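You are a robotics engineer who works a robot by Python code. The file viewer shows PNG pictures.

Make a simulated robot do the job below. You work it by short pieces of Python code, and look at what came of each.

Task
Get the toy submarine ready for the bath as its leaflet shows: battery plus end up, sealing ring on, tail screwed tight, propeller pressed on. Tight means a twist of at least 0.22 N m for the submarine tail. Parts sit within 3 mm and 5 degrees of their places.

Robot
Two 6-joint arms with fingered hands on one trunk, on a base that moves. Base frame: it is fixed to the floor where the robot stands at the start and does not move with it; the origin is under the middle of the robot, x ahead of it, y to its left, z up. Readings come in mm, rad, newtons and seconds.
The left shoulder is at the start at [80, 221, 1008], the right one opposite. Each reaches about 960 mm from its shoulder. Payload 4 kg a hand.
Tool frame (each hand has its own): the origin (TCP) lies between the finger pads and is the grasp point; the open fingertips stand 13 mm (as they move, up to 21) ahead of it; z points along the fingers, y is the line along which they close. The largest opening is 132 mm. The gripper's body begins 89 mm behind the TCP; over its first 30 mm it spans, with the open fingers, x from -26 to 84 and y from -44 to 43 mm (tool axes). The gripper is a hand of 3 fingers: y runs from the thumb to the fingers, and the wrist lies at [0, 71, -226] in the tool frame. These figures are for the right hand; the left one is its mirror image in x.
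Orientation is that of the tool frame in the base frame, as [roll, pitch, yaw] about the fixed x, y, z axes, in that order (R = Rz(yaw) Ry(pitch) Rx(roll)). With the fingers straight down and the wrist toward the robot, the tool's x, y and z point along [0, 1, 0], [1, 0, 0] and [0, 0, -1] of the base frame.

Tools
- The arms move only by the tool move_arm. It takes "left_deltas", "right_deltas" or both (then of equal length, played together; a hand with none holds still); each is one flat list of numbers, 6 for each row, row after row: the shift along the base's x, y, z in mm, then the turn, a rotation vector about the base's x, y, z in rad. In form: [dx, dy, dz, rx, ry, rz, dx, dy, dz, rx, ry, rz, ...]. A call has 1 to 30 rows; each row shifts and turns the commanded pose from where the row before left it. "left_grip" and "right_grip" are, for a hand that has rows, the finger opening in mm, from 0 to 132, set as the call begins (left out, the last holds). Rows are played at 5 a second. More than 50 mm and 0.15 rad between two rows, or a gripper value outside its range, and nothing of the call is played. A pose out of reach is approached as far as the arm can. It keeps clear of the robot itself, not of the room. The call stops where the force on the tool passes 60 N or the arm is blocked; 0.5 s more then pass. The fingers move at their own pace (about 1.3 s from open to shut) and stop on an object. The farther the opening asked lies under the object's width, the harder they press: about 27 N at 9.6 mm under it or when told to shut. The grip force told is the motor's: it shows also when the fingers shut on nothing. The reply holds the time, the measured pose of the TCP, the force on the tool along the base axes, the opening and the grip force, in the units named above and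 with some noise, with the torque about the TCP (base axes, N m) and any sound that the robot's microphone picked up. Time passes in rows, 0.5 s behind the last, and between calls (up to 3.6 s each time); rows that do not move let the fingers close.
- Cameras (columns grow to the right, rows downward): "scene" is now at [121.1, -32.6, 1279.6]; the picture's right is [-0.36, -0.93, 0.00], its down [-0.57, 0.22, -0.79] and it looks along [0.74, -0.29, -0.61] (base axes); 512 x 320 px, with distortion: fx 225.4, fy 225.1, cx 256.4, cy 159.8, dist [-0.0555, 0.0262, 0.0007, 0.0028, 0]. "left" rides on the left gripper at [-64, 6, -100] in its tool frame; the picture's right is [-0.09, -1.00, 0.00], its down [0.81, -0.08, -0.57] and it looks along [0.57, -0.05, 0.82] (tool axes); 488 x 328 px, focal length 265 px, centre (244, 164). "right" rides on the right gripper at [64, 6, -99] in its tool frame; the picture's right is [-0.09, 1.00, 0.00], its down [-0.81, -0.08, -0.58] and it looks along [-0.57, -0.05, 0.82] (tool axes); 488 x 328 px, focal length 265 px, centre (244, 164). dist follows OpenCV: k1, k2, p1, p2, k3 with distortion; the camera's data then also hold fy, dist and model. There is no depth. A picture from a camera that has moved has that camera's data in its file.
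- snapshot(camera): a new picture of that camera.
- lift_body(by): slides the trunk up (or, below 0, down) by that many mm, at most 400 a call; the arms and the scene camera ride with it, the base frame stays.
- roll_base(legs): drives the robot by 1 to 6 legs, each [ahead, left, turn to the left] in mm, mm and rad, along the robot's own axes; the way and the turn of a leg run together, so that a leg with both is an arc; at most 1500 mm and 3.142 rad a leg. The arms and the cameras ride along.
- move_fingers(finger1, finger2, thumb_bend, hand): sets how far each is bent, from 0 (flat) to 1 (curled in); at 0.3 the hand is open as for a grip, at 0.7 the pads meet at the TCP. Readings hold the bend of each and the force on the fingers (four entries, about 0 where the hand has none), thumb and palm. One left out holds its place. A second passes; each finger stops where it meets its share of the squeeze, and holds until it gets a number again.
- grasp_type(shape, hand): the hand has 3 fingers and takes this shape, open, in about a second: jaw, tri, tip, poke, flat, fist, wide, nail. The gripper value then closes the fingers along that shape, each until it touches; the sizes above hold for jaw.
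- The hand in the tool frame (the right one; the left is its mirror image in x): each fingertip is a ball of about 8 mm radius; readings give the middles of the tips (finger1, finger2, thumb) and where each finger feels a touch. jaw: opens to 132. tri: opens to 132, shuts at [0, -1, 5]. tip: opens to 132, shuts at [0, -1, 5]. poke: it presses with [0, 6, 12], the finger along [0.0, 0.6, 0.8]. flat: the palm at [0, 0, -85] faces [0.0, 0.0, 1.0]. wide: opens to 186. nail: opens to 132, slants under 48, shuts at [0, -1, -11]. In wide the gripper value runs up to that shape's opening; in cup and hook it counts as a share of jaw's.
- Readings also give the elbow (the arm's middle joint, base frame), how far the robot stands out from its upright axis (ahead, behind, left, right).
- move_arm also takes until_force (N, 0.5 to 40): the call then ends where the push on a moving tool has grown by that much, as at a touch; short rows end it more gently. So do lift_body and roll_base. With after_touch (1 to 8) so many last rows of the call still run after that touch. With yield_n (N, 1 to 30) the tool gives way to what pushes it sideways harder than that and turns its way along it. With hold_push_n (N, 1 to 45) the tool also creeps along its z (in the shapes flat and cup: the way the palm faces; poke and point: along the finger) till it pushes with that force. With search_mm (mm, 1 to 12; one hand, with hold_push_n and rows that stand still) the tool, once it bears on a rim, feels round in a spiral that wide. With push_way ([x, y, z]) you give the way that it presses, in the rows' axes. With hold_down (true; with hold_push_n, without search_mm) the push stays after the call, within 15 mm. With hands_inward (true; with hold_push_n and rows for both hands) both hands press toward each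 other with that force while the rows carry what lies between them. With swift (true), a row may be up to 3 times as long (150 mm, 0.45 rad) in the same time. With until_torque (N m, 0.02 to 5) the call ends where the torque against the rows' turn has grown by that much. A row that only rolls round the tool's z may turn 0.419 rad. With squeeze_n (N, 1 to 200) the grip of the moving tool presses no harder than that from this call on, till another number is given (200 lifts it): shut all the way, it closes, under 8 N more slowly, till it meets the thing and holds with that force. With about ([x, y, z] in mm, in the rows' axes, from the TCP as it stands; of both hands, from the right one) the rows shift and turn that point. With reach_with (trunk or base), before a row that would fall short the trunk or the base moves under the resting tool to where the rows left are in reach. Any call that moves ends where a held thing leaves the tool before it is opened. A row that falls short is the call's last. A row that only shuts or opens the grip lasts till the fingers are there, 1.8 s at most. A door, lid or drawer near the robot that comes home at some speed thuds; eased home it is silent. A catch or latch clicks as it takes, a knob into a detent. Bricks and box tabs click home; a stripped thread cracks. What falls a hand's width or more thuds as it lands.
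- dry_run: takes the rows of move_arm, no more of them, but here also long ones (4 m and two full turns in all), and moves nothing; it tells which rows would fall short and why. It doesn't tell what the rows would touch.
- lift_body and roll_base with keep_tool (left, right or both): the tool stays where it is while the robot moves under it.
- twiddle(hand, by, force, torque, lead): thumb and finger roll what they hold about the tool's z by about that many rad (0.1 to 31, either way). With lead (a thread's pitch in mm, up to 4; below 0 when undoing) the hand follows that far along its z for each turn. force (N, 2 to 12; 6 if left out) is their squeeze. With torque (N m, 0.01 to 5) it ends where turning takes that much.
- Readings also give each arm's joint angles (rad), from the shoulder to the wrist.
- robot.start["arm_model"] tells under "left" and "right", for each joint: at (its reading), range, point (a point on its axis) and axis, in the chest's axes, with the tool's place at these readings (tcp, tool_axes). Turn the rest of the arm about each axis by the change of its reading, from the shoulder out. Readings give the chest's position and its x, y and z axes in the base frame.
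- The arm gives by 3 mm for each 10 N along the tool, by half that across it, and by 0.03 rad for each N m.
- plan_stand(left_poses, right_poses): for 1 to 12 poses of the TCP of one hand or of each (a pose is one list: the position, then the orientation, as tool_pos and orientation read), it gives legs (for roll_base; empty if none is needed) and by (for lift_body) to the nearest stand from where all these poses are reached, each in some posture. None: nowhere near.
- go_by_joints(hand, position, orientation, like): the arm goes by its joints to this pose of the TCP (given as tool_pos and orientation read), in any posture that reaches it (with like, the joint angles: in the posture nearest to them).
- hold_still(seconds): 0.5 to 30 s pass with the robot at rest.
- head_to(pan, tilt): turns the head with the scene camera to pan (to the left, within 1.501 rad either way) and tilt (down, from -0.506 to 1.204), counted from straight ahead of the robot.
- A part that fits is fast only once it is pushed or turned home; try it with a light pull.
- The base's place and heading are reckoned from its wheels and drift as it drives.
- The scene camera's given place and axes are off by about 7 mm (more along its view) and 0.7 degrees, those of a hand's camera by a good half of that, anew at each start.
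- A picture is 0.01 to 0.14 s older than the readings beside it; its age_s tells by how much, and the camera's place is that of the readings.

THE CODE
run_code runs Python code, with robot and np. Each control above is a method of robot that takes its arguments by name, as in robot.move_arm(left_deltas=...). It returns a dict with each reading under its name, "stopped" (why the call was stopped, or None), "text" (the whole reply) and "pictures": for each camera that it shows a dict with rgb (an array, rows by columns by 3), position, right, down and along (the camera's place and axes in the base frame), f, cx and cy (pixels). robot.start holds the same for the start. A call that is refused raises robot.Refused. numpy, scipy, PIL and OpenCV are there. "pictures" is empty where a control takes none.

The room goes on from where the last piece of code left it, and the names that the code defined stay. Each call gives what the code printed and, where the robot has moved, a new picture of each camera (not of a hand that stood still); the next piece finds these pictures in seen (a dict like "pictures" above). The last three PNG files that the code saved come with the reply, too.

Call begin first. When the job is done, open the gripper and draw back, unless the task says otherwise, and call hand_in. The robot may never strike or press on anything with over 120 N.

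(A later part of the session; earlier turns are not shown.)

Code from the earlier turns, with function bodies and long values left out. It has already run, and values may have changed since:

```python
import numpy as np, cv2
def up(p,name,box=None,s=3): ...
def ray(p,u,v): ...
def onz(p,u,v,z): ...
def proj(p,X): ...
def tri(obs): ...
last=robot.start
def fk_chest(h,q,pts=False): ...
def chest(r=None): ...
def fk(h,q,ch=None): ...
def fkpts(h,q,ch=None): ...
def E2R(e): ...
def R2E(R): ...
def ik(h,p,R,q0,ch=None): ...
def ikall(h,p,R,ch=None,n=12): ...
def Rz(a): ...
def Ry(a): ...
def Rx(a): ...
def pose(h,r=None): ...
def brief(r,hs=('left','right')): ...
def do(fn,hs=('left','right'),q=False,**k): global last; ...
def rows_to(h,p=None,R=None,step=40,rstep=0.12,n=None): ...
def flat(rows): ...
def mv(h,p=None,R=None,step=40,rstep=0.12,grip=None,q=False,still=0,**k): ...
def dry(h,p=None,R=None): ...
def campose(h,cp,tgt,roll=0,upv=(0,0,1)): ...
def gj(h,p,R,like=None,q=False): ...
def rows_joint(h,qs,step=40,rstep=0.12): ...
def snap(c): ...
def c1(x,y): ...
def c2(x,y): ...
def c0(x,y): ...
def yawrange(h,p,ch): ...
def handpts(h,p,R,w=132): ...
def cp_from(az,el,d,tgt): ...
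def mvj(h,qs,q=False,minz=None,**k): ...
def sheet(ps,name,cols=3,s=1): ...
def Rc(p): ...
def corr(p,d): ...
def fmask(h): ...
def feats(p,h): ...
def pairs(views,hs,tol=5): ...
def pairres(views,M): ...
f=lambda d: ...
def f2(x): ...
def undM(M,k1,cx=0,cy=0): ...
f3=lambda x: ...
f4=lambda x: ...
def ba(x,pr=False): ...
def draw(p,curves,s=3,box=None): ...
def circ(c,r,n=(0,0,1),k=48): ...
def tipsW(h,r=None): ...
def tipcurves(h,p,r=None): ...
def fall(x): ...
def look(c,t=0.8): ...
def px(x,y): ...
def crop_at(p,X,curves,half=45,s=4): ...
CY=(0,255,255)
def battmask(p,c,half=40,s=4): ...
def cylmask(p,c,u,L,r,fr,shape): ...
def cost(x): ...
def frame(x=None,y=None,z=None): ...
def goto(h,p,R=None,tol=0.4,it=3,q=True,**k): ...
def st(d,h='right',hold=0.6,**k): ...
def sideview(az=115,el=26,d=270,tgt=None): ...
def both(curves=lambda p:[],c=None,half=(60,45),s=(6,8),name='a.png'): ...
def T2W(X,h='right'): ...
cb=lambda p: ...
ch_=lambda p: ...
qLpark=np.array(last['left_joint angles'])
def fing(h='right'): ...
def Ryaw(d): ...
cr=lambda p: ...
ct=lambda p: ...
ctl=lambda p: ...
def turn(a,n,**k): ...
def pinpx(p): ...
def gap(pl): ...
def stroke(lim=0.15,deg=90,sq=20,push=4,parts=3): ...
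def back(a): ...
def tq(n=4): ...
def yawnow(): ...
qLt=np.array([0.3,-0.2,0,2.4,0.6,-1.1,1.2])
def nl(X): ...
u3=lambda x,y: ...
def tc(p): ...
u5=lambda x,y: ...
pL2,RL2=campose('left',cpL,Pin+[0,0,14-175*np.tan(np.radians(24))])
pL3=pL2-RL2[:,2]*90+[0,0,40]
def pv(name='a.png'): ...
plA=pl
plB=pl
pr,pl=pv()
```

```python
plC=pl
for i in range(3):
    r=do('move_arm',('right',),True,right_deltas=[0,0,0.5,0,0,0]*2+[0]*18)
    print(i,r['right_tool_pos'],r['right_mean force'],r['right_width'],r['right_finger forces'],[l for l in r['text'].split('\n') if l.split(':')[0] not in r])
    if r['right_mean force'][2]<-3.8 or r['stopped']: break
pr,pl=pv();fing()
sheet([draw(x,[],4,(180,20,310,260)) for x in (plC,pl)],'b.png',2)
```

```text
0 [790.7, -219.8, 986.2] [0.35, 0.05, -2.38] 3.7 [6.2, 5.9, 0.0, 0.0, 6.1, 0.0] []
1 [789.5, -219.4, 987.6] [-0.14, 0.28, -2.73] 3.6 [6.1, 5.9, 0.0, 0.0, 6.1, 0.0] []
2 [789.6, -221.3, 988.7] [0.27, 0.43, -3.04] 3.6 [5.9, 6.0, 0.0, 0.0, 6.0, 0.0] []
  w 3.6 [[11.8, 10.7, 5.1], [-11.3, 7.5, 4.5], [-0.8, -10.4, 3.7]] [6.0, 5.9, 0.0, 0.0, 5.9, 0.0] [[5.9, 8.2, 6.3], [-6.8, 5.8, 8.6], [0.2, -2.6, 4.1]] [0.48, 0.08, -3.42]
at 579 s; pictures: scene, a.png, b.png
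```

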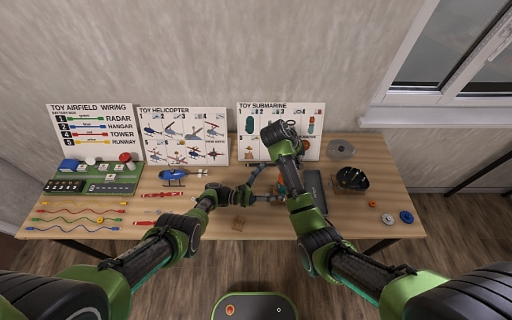

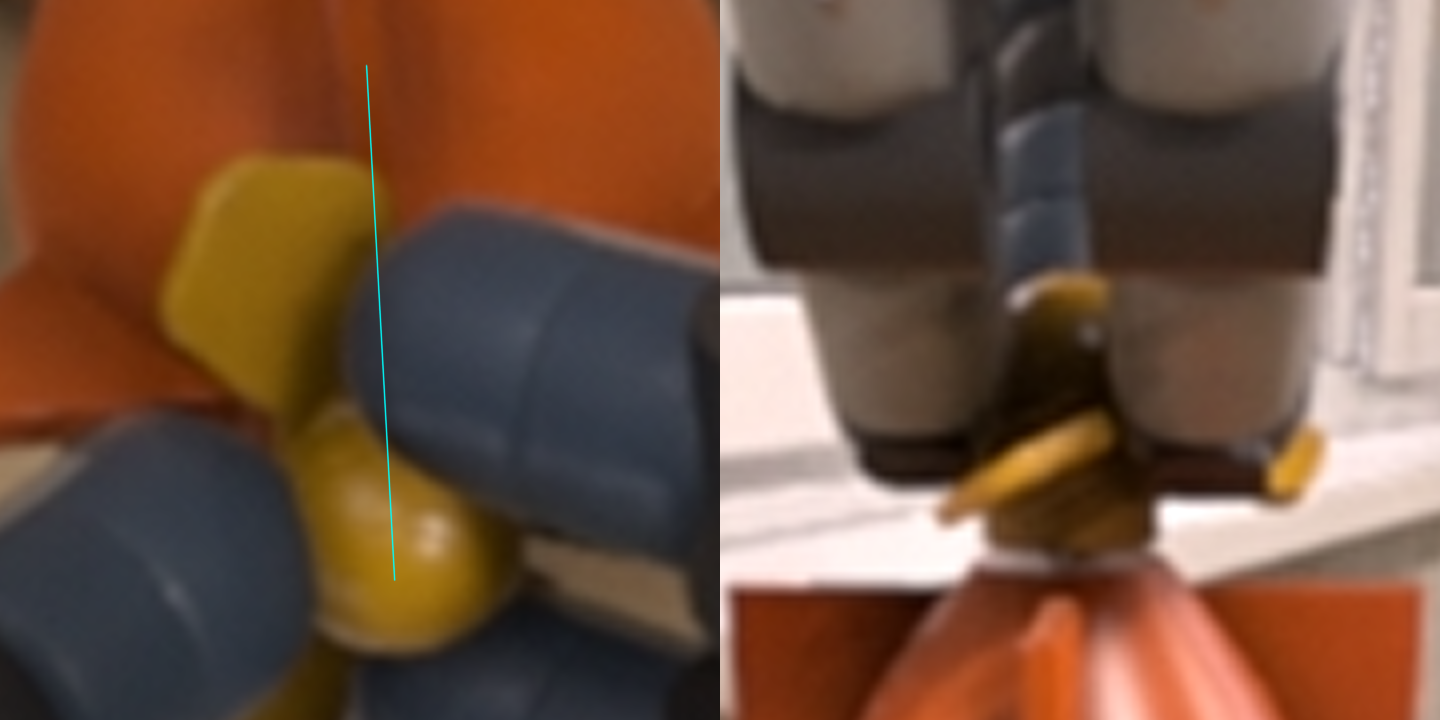

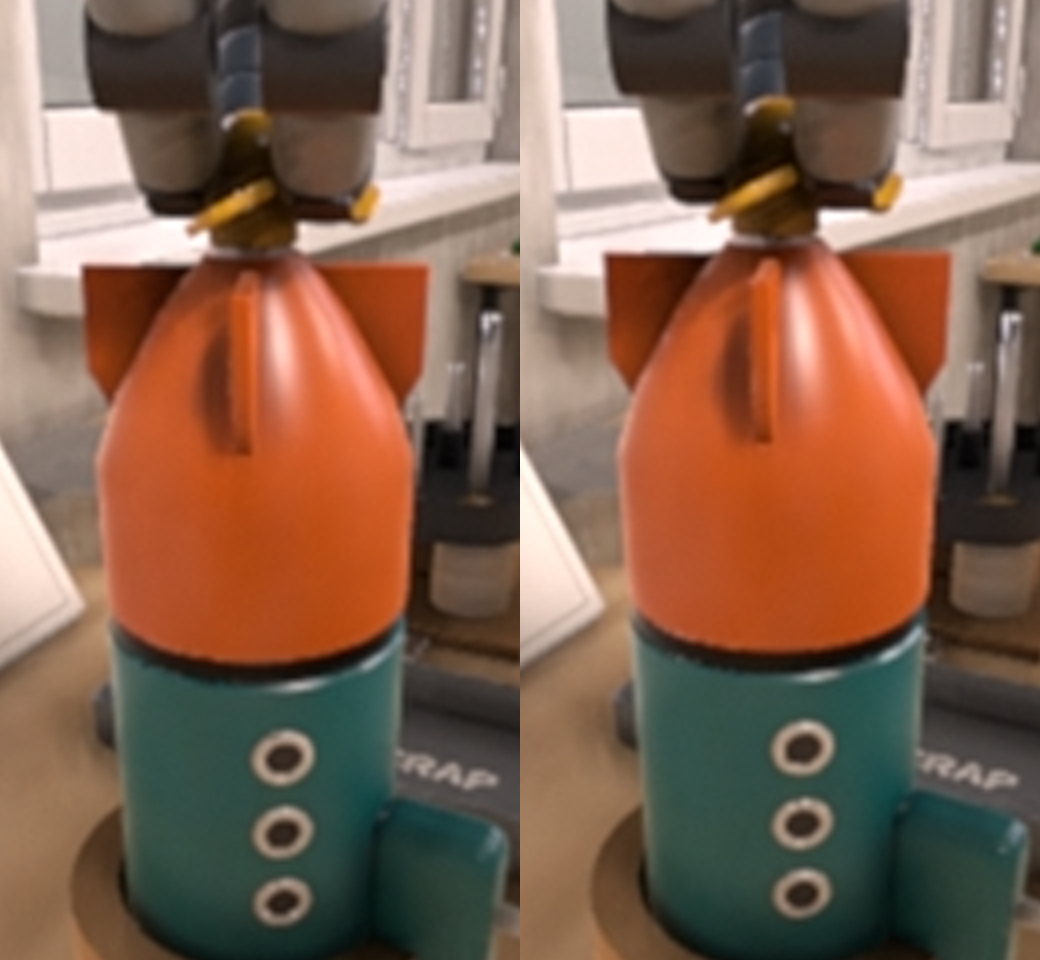

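```python
for i in range(16):
    r=do('move_arm',('right',),True,right_deltas=[0,0,-0.6,0,0,0]*2+[0]*12)
    if r['right_mean force'][2]>10 or r['stopped']: break
print(i,r['right_tool_pos'],r['right_mean force'])
for i in range(10):
    r=do('move_arm',('right',),True,right_deltas=[0,0,0.5,0,0,0]*2+[0]*12)
    if r['right_mean force'][2]<2.5 or r['stopped']: break
print(i,r['right_tool_pos'],r['right_mean force'])
r=do('move_arm',('right',),right_deltas=[0]*6*3,right_grip=14);fing()
r=do('move_arm',('right',),right_deltas=[0]*6*3,right_grip=44,squeeze_n=200);fing()
r=do('move_arm',('right',),right_deltas=[0,0,5,0,0,0]*4+[0,0,15,0,0,0]*3)
pr,pl=pv();up(pl,'b.png',(170,10,330,328),4)
```

```text
7 [790.9, -219.6, 984.4] [0.14, -0.19, 10.44]
4 [790.0, -221.0, 986.9] [0.01, 0.06, 2.25]
t 592.2 stopped: None
  right p [790.0, -221.1, 986.5] o [-3.14, 0.001, -2.985] F [0.8, -0.8, 1.4] T [0.02, -0.02, -0.02] w 15.6 g 0.1 q [-0.314, 0.382, 0.0, 1.524, -0.716, -1.773, -1.847]
  w 15.6 [[11.9, 17.2, 5.0], [-11.8, 16.4, 5.7], [0.4, -15.9, 4.0]] [0.9, 1.5, 0.2, 0.0, 0.0, 0.1] [[6.5, 14.2, 7.4], [-7.2, 18.3, 11.5], None] [0.17, -0.07, 1.76]
t 593.5 stopped: None
  right p [789.6, -221.1, 986.6] o [-3.14, 0.001, -2.985] F [-0.2, -0.3, -0.5] T [0.01, -0.01, 0.03] w 45.2 g 0.0 q [-0.314, 0.38, 0.0, 1.525, -0.716, -1.773, -1.847]
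  w 45.2 [[11.5, 30.9, 5.0], [-11.2, 31.3, 4.5], [0.3, -31.2, 4.6]] [0.2, 0.0, 0.1, 0.0, 0.0, 0.0] None [0.12, -0.42, 0.68]
t 595.3 stopped: None
  right p [790.2, -221.3, 1049.5] o [-3.14, 0.001, -2.985] F [0.3, -0.7, -0.2] T [0.01, 0.02, 0.0] w 44.1 g 0.1 q [-0.312, 0.435, 0.0, 1.641, -0.745, -1.897, -1.963]
at 596 s; pictures: scene, right, a.png, b.png
```

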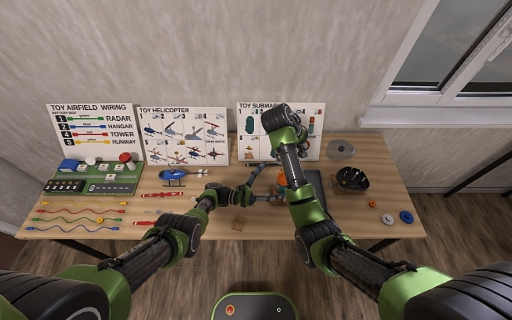

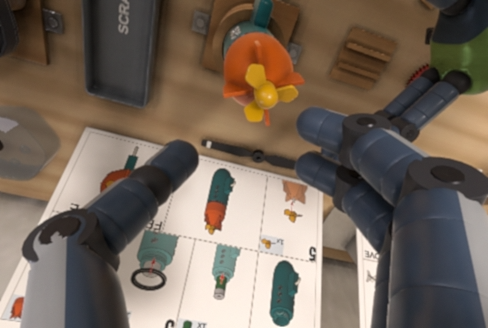

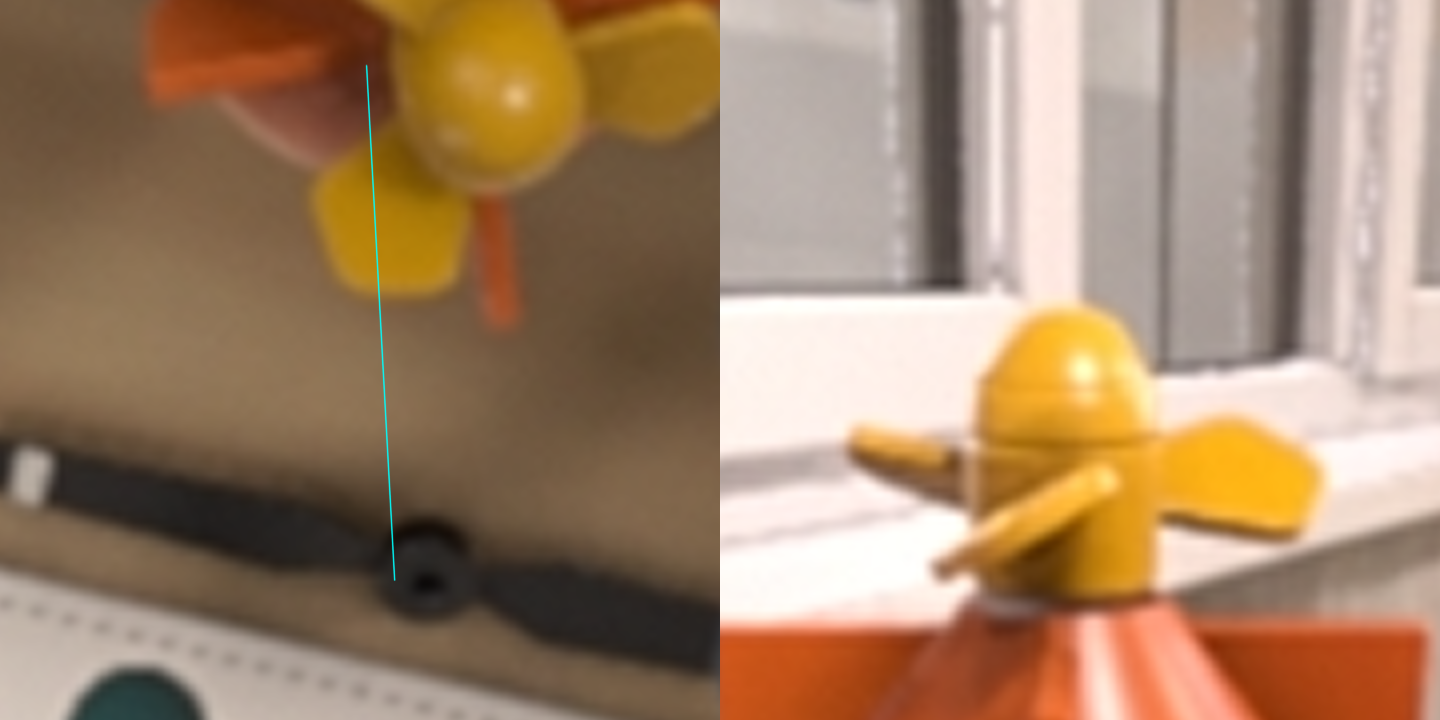

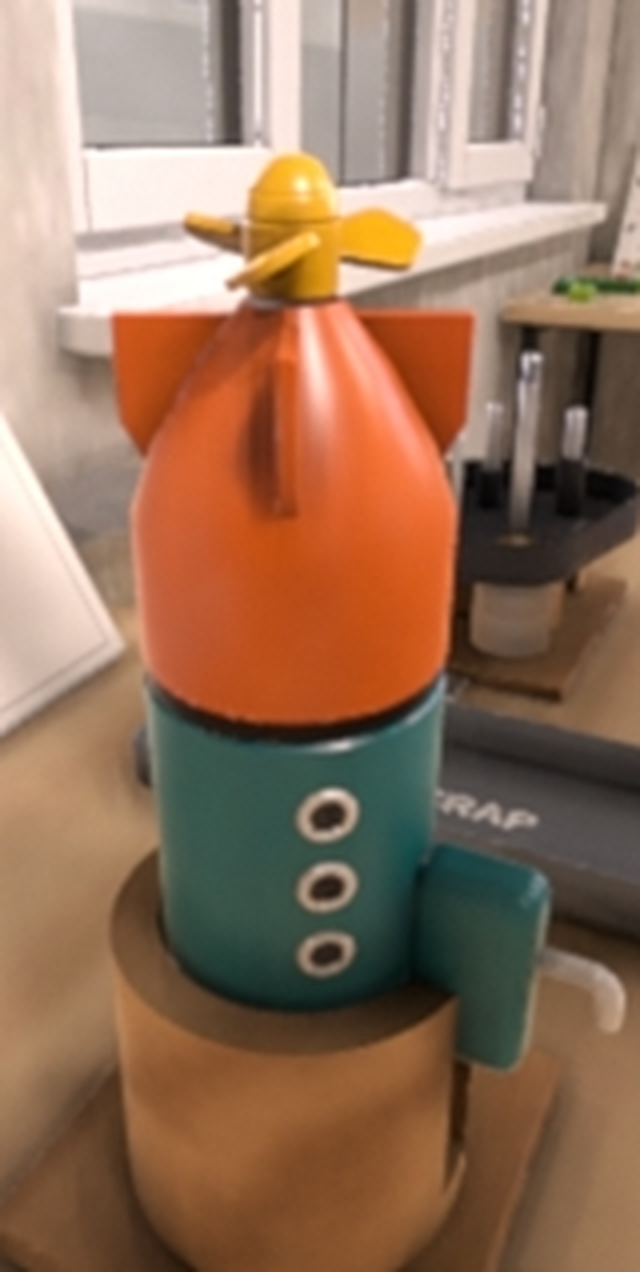

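```python
r=mv('left',pL3,RL2,step=15,q=True)
Ru=Ryaw(157);Ax=np.array([789.8,-217.8,0])
r=mv('right',Ax+[0,0,1040]-Ru[:,1]*0.8,Ru,step=15,rstep=0.1,grip=92,q=True,still=1)
r=mv('right',Ax+[0,0,927]-Ru[:,1]*0.8,Ru,step=8,until_force=2,still=1)
pr=look('right');fing()
up(pr,'a.png',None,2)
```

```text
t 605.4 stopped: None
  right p [788.7, -217.6, 928.7] o [3.139, 0.006, -2.218] F [0.0, 0.0, -0.9] T [0.03, 0.01, 0.01] w 92.2 g 0.0 q [-0.264, 0.232, 0.0, 1.573, -0.431, -1.253, -2.445]
  w 92.2 [[11.9, 54.5, 4.9], [-11.5, 54.1, 5.5], [0.7, -53.9, 4.4]] [0.0, 0.1, 0.0, 0.1, 0.0, 0.1] None [0.19, 0.09, -0.41]
at 606 s; pictures: scene, right, left, a.png
```

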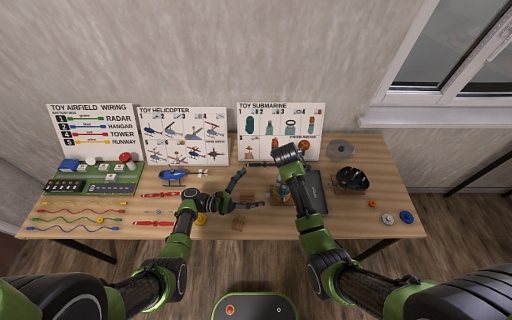

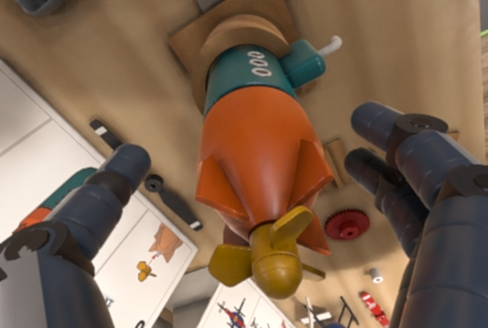

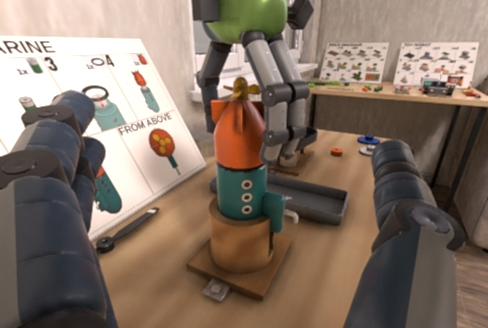

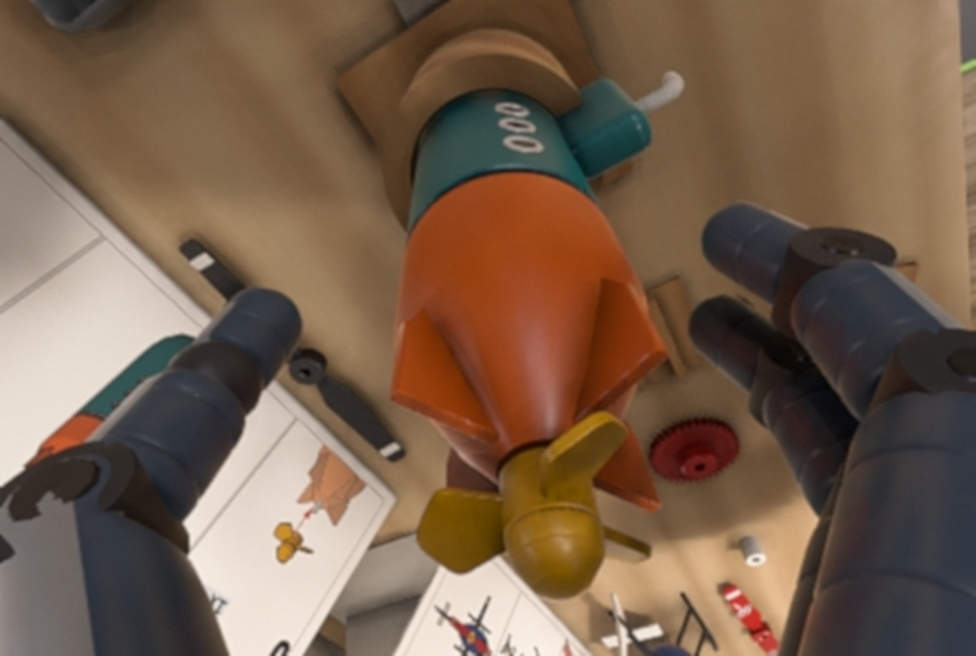

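```python
r=do('move_arm',('right',),True,right_deltas=[0]*6*8,right_grip=0,squeeze_n=6)
p1=look('right');fing();brief(last,('right',))
r=do('move_arm',('right',),True,right_deltas=[0]*6*4,right_grip=0,squeeze_n=1)
r=do('move_arm',('right',),True,right_deltas=[0]*6*4,right_grip=58)
r=do('move_arm',('right',),True,right_deltas=[0]*6*4,right_grip=92,squeeze_n=200)
p2=look('right',2);fing()
sheet([draw(tc(x),[(np.array([[0,0.8,z] for z in (-55,170)]),CY)],2,(100,0,400,328)) for x in (pr,p1,p2)],'a.png',3)
```

```text
w 49.2 [[11.4, 33.8, 5.1], [-12.1, 35.9, 5.3], [0.5, -31.6, 3.4]] [2.9, 2.9, 0.0, 0.0, 5.6, 0.0] [[9.4, 27.2, 4.8], [-9.8, 29.9, 5.6], [-0.5, -24.9, 3.9]] [-0.4, -0.38, 0.42]
t 610.1 stopped: None
  right p [788.7, -217.4, 928.6] o [3.139, 0.006, -2.216] F [-0.3, -0.1, -0.2] T [-0.01, 0.03, 0.03] w 49.2 g 6.1 q [-0.265, 0.232, 0.0, 1.573, -0.431, -1.253, -2.443]
  w 92.6 [[11.8, 54.0, 5.0], [-12.3, 53.0, 5.6], [-0.4, -54.9, 4.3]] [0.0, 0.1, 0.1, 0.0, 0.0, 0.0] None [0.0, -0.17, 0.04]
at 616 s; pictures: scene, a.png
```

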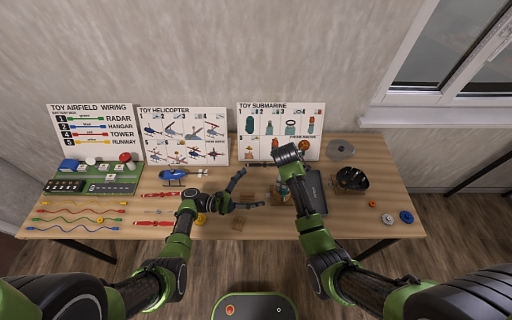

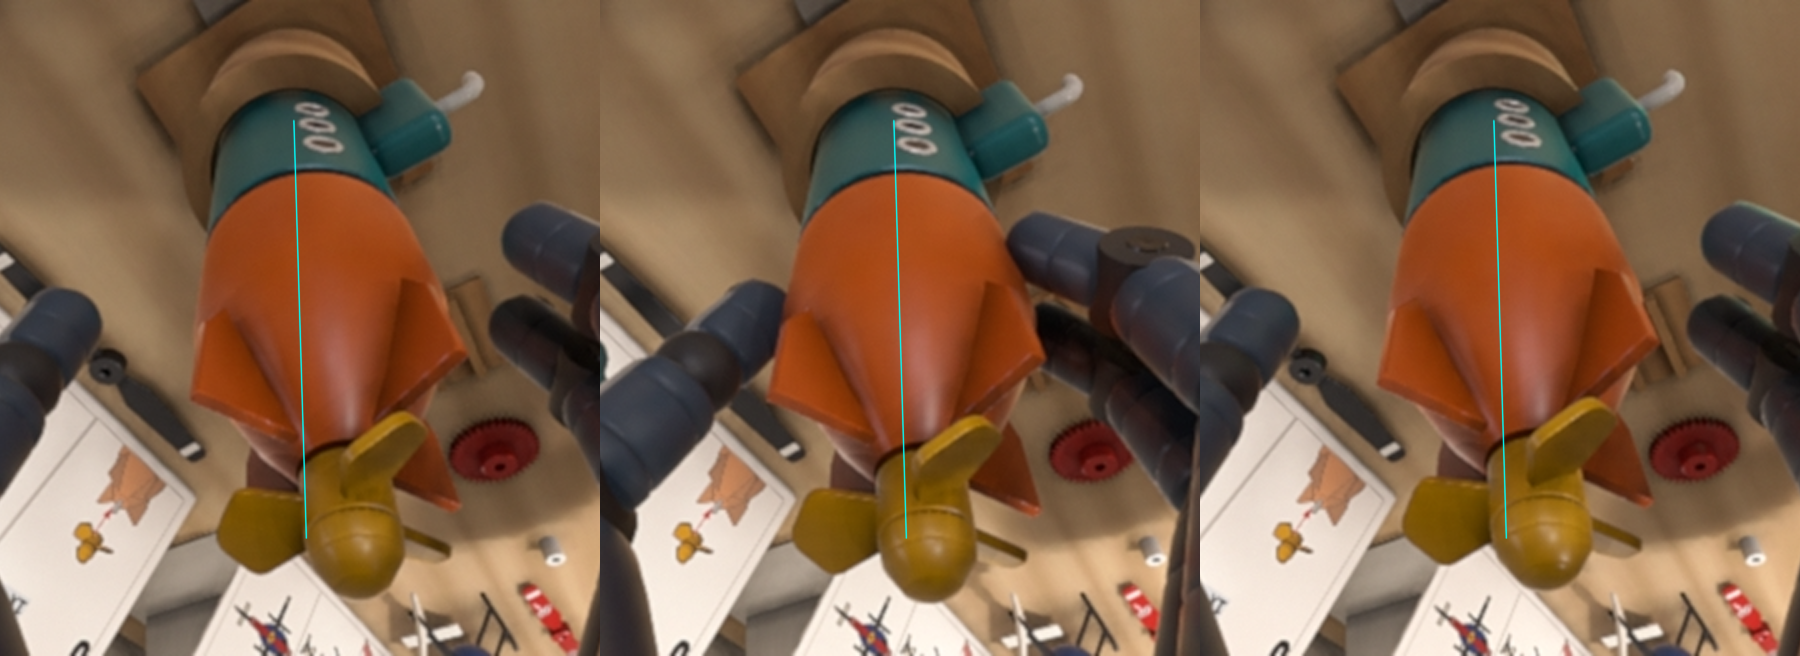

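```python
r=do('move_arm',('right',),True,right_deltas=[0,0,12,0,0,0]*11,until_force=3)
r=mv('right',[700,-370,1120],None,step=30,grip=132)
plF=look('left');up(plF,'a.png',(160,40,330,310),4)
r=mvj('left',[qLpark,qLt],minz=890)
do('hold_still',q=True,seconds=2)
SF=snap('scene');up(SF,'b.png',(20,90,440,250),3.5)
```

```text
t 624.2 stopped: None
  right p [699.1, -371.3, 1120.9] o [3.138, 0.007, -2.217] F [1.4, -0.4, 0.7] T [0.03, 0.0, 0.01] w 131.7 g 0.0 q [0.126, 0.283, 0.0, 2.124, -0.178, -1.726, -2.944]
t 628.8 stopped: None
  left p [851.0, 238.5, 1182.5] o [2.824, 1.214, 3.049] F [-0.2, -0.3, 0.7] T [0.01, -0.01, 0.01] w 132.0 g 0.2 q [0.297, -0.208, 0.0, 2.41, 0.599, -1.096, 1.21]
at 631 s; pictures: scene, right, left, a.png, b.png
```

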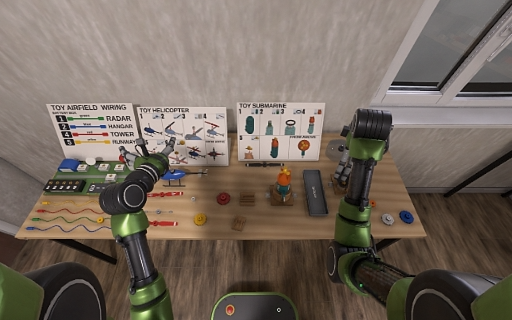

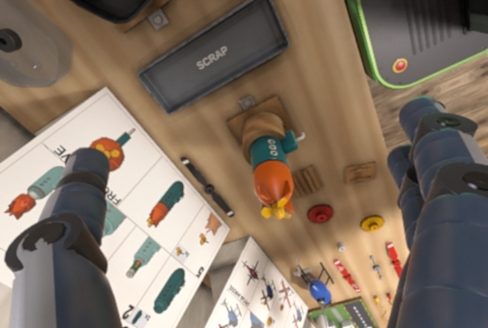

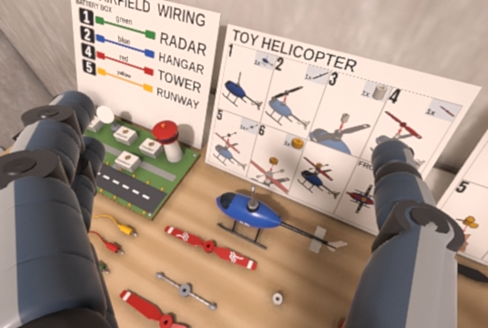

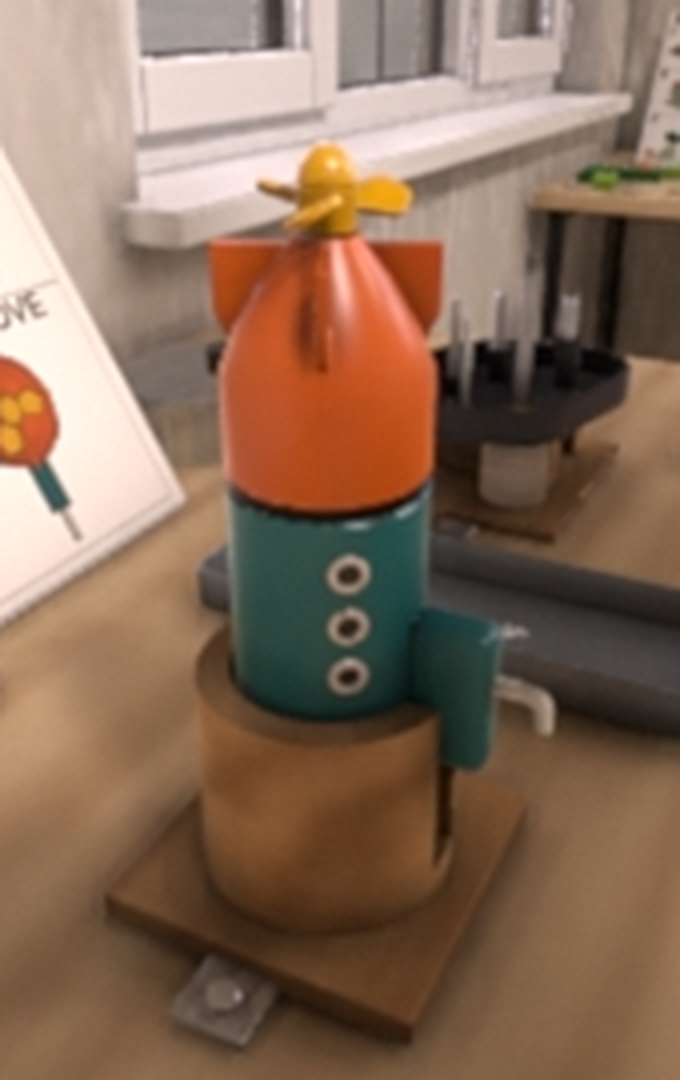

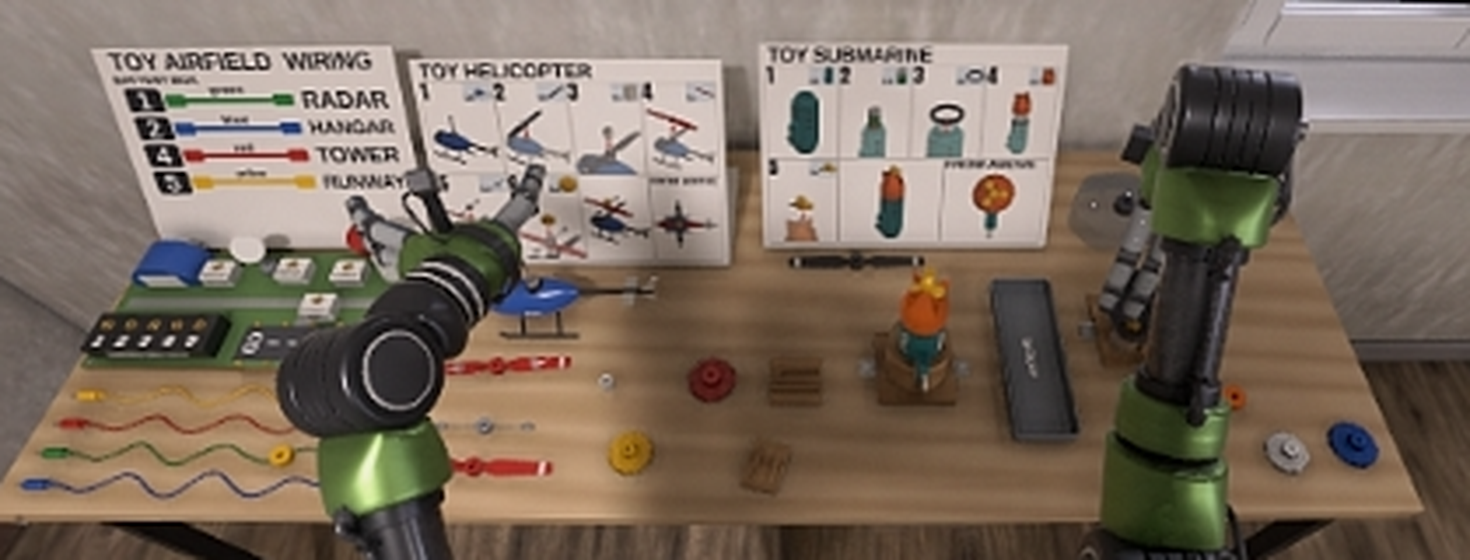

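Request:
hand_in()

```text
Handed in.
```

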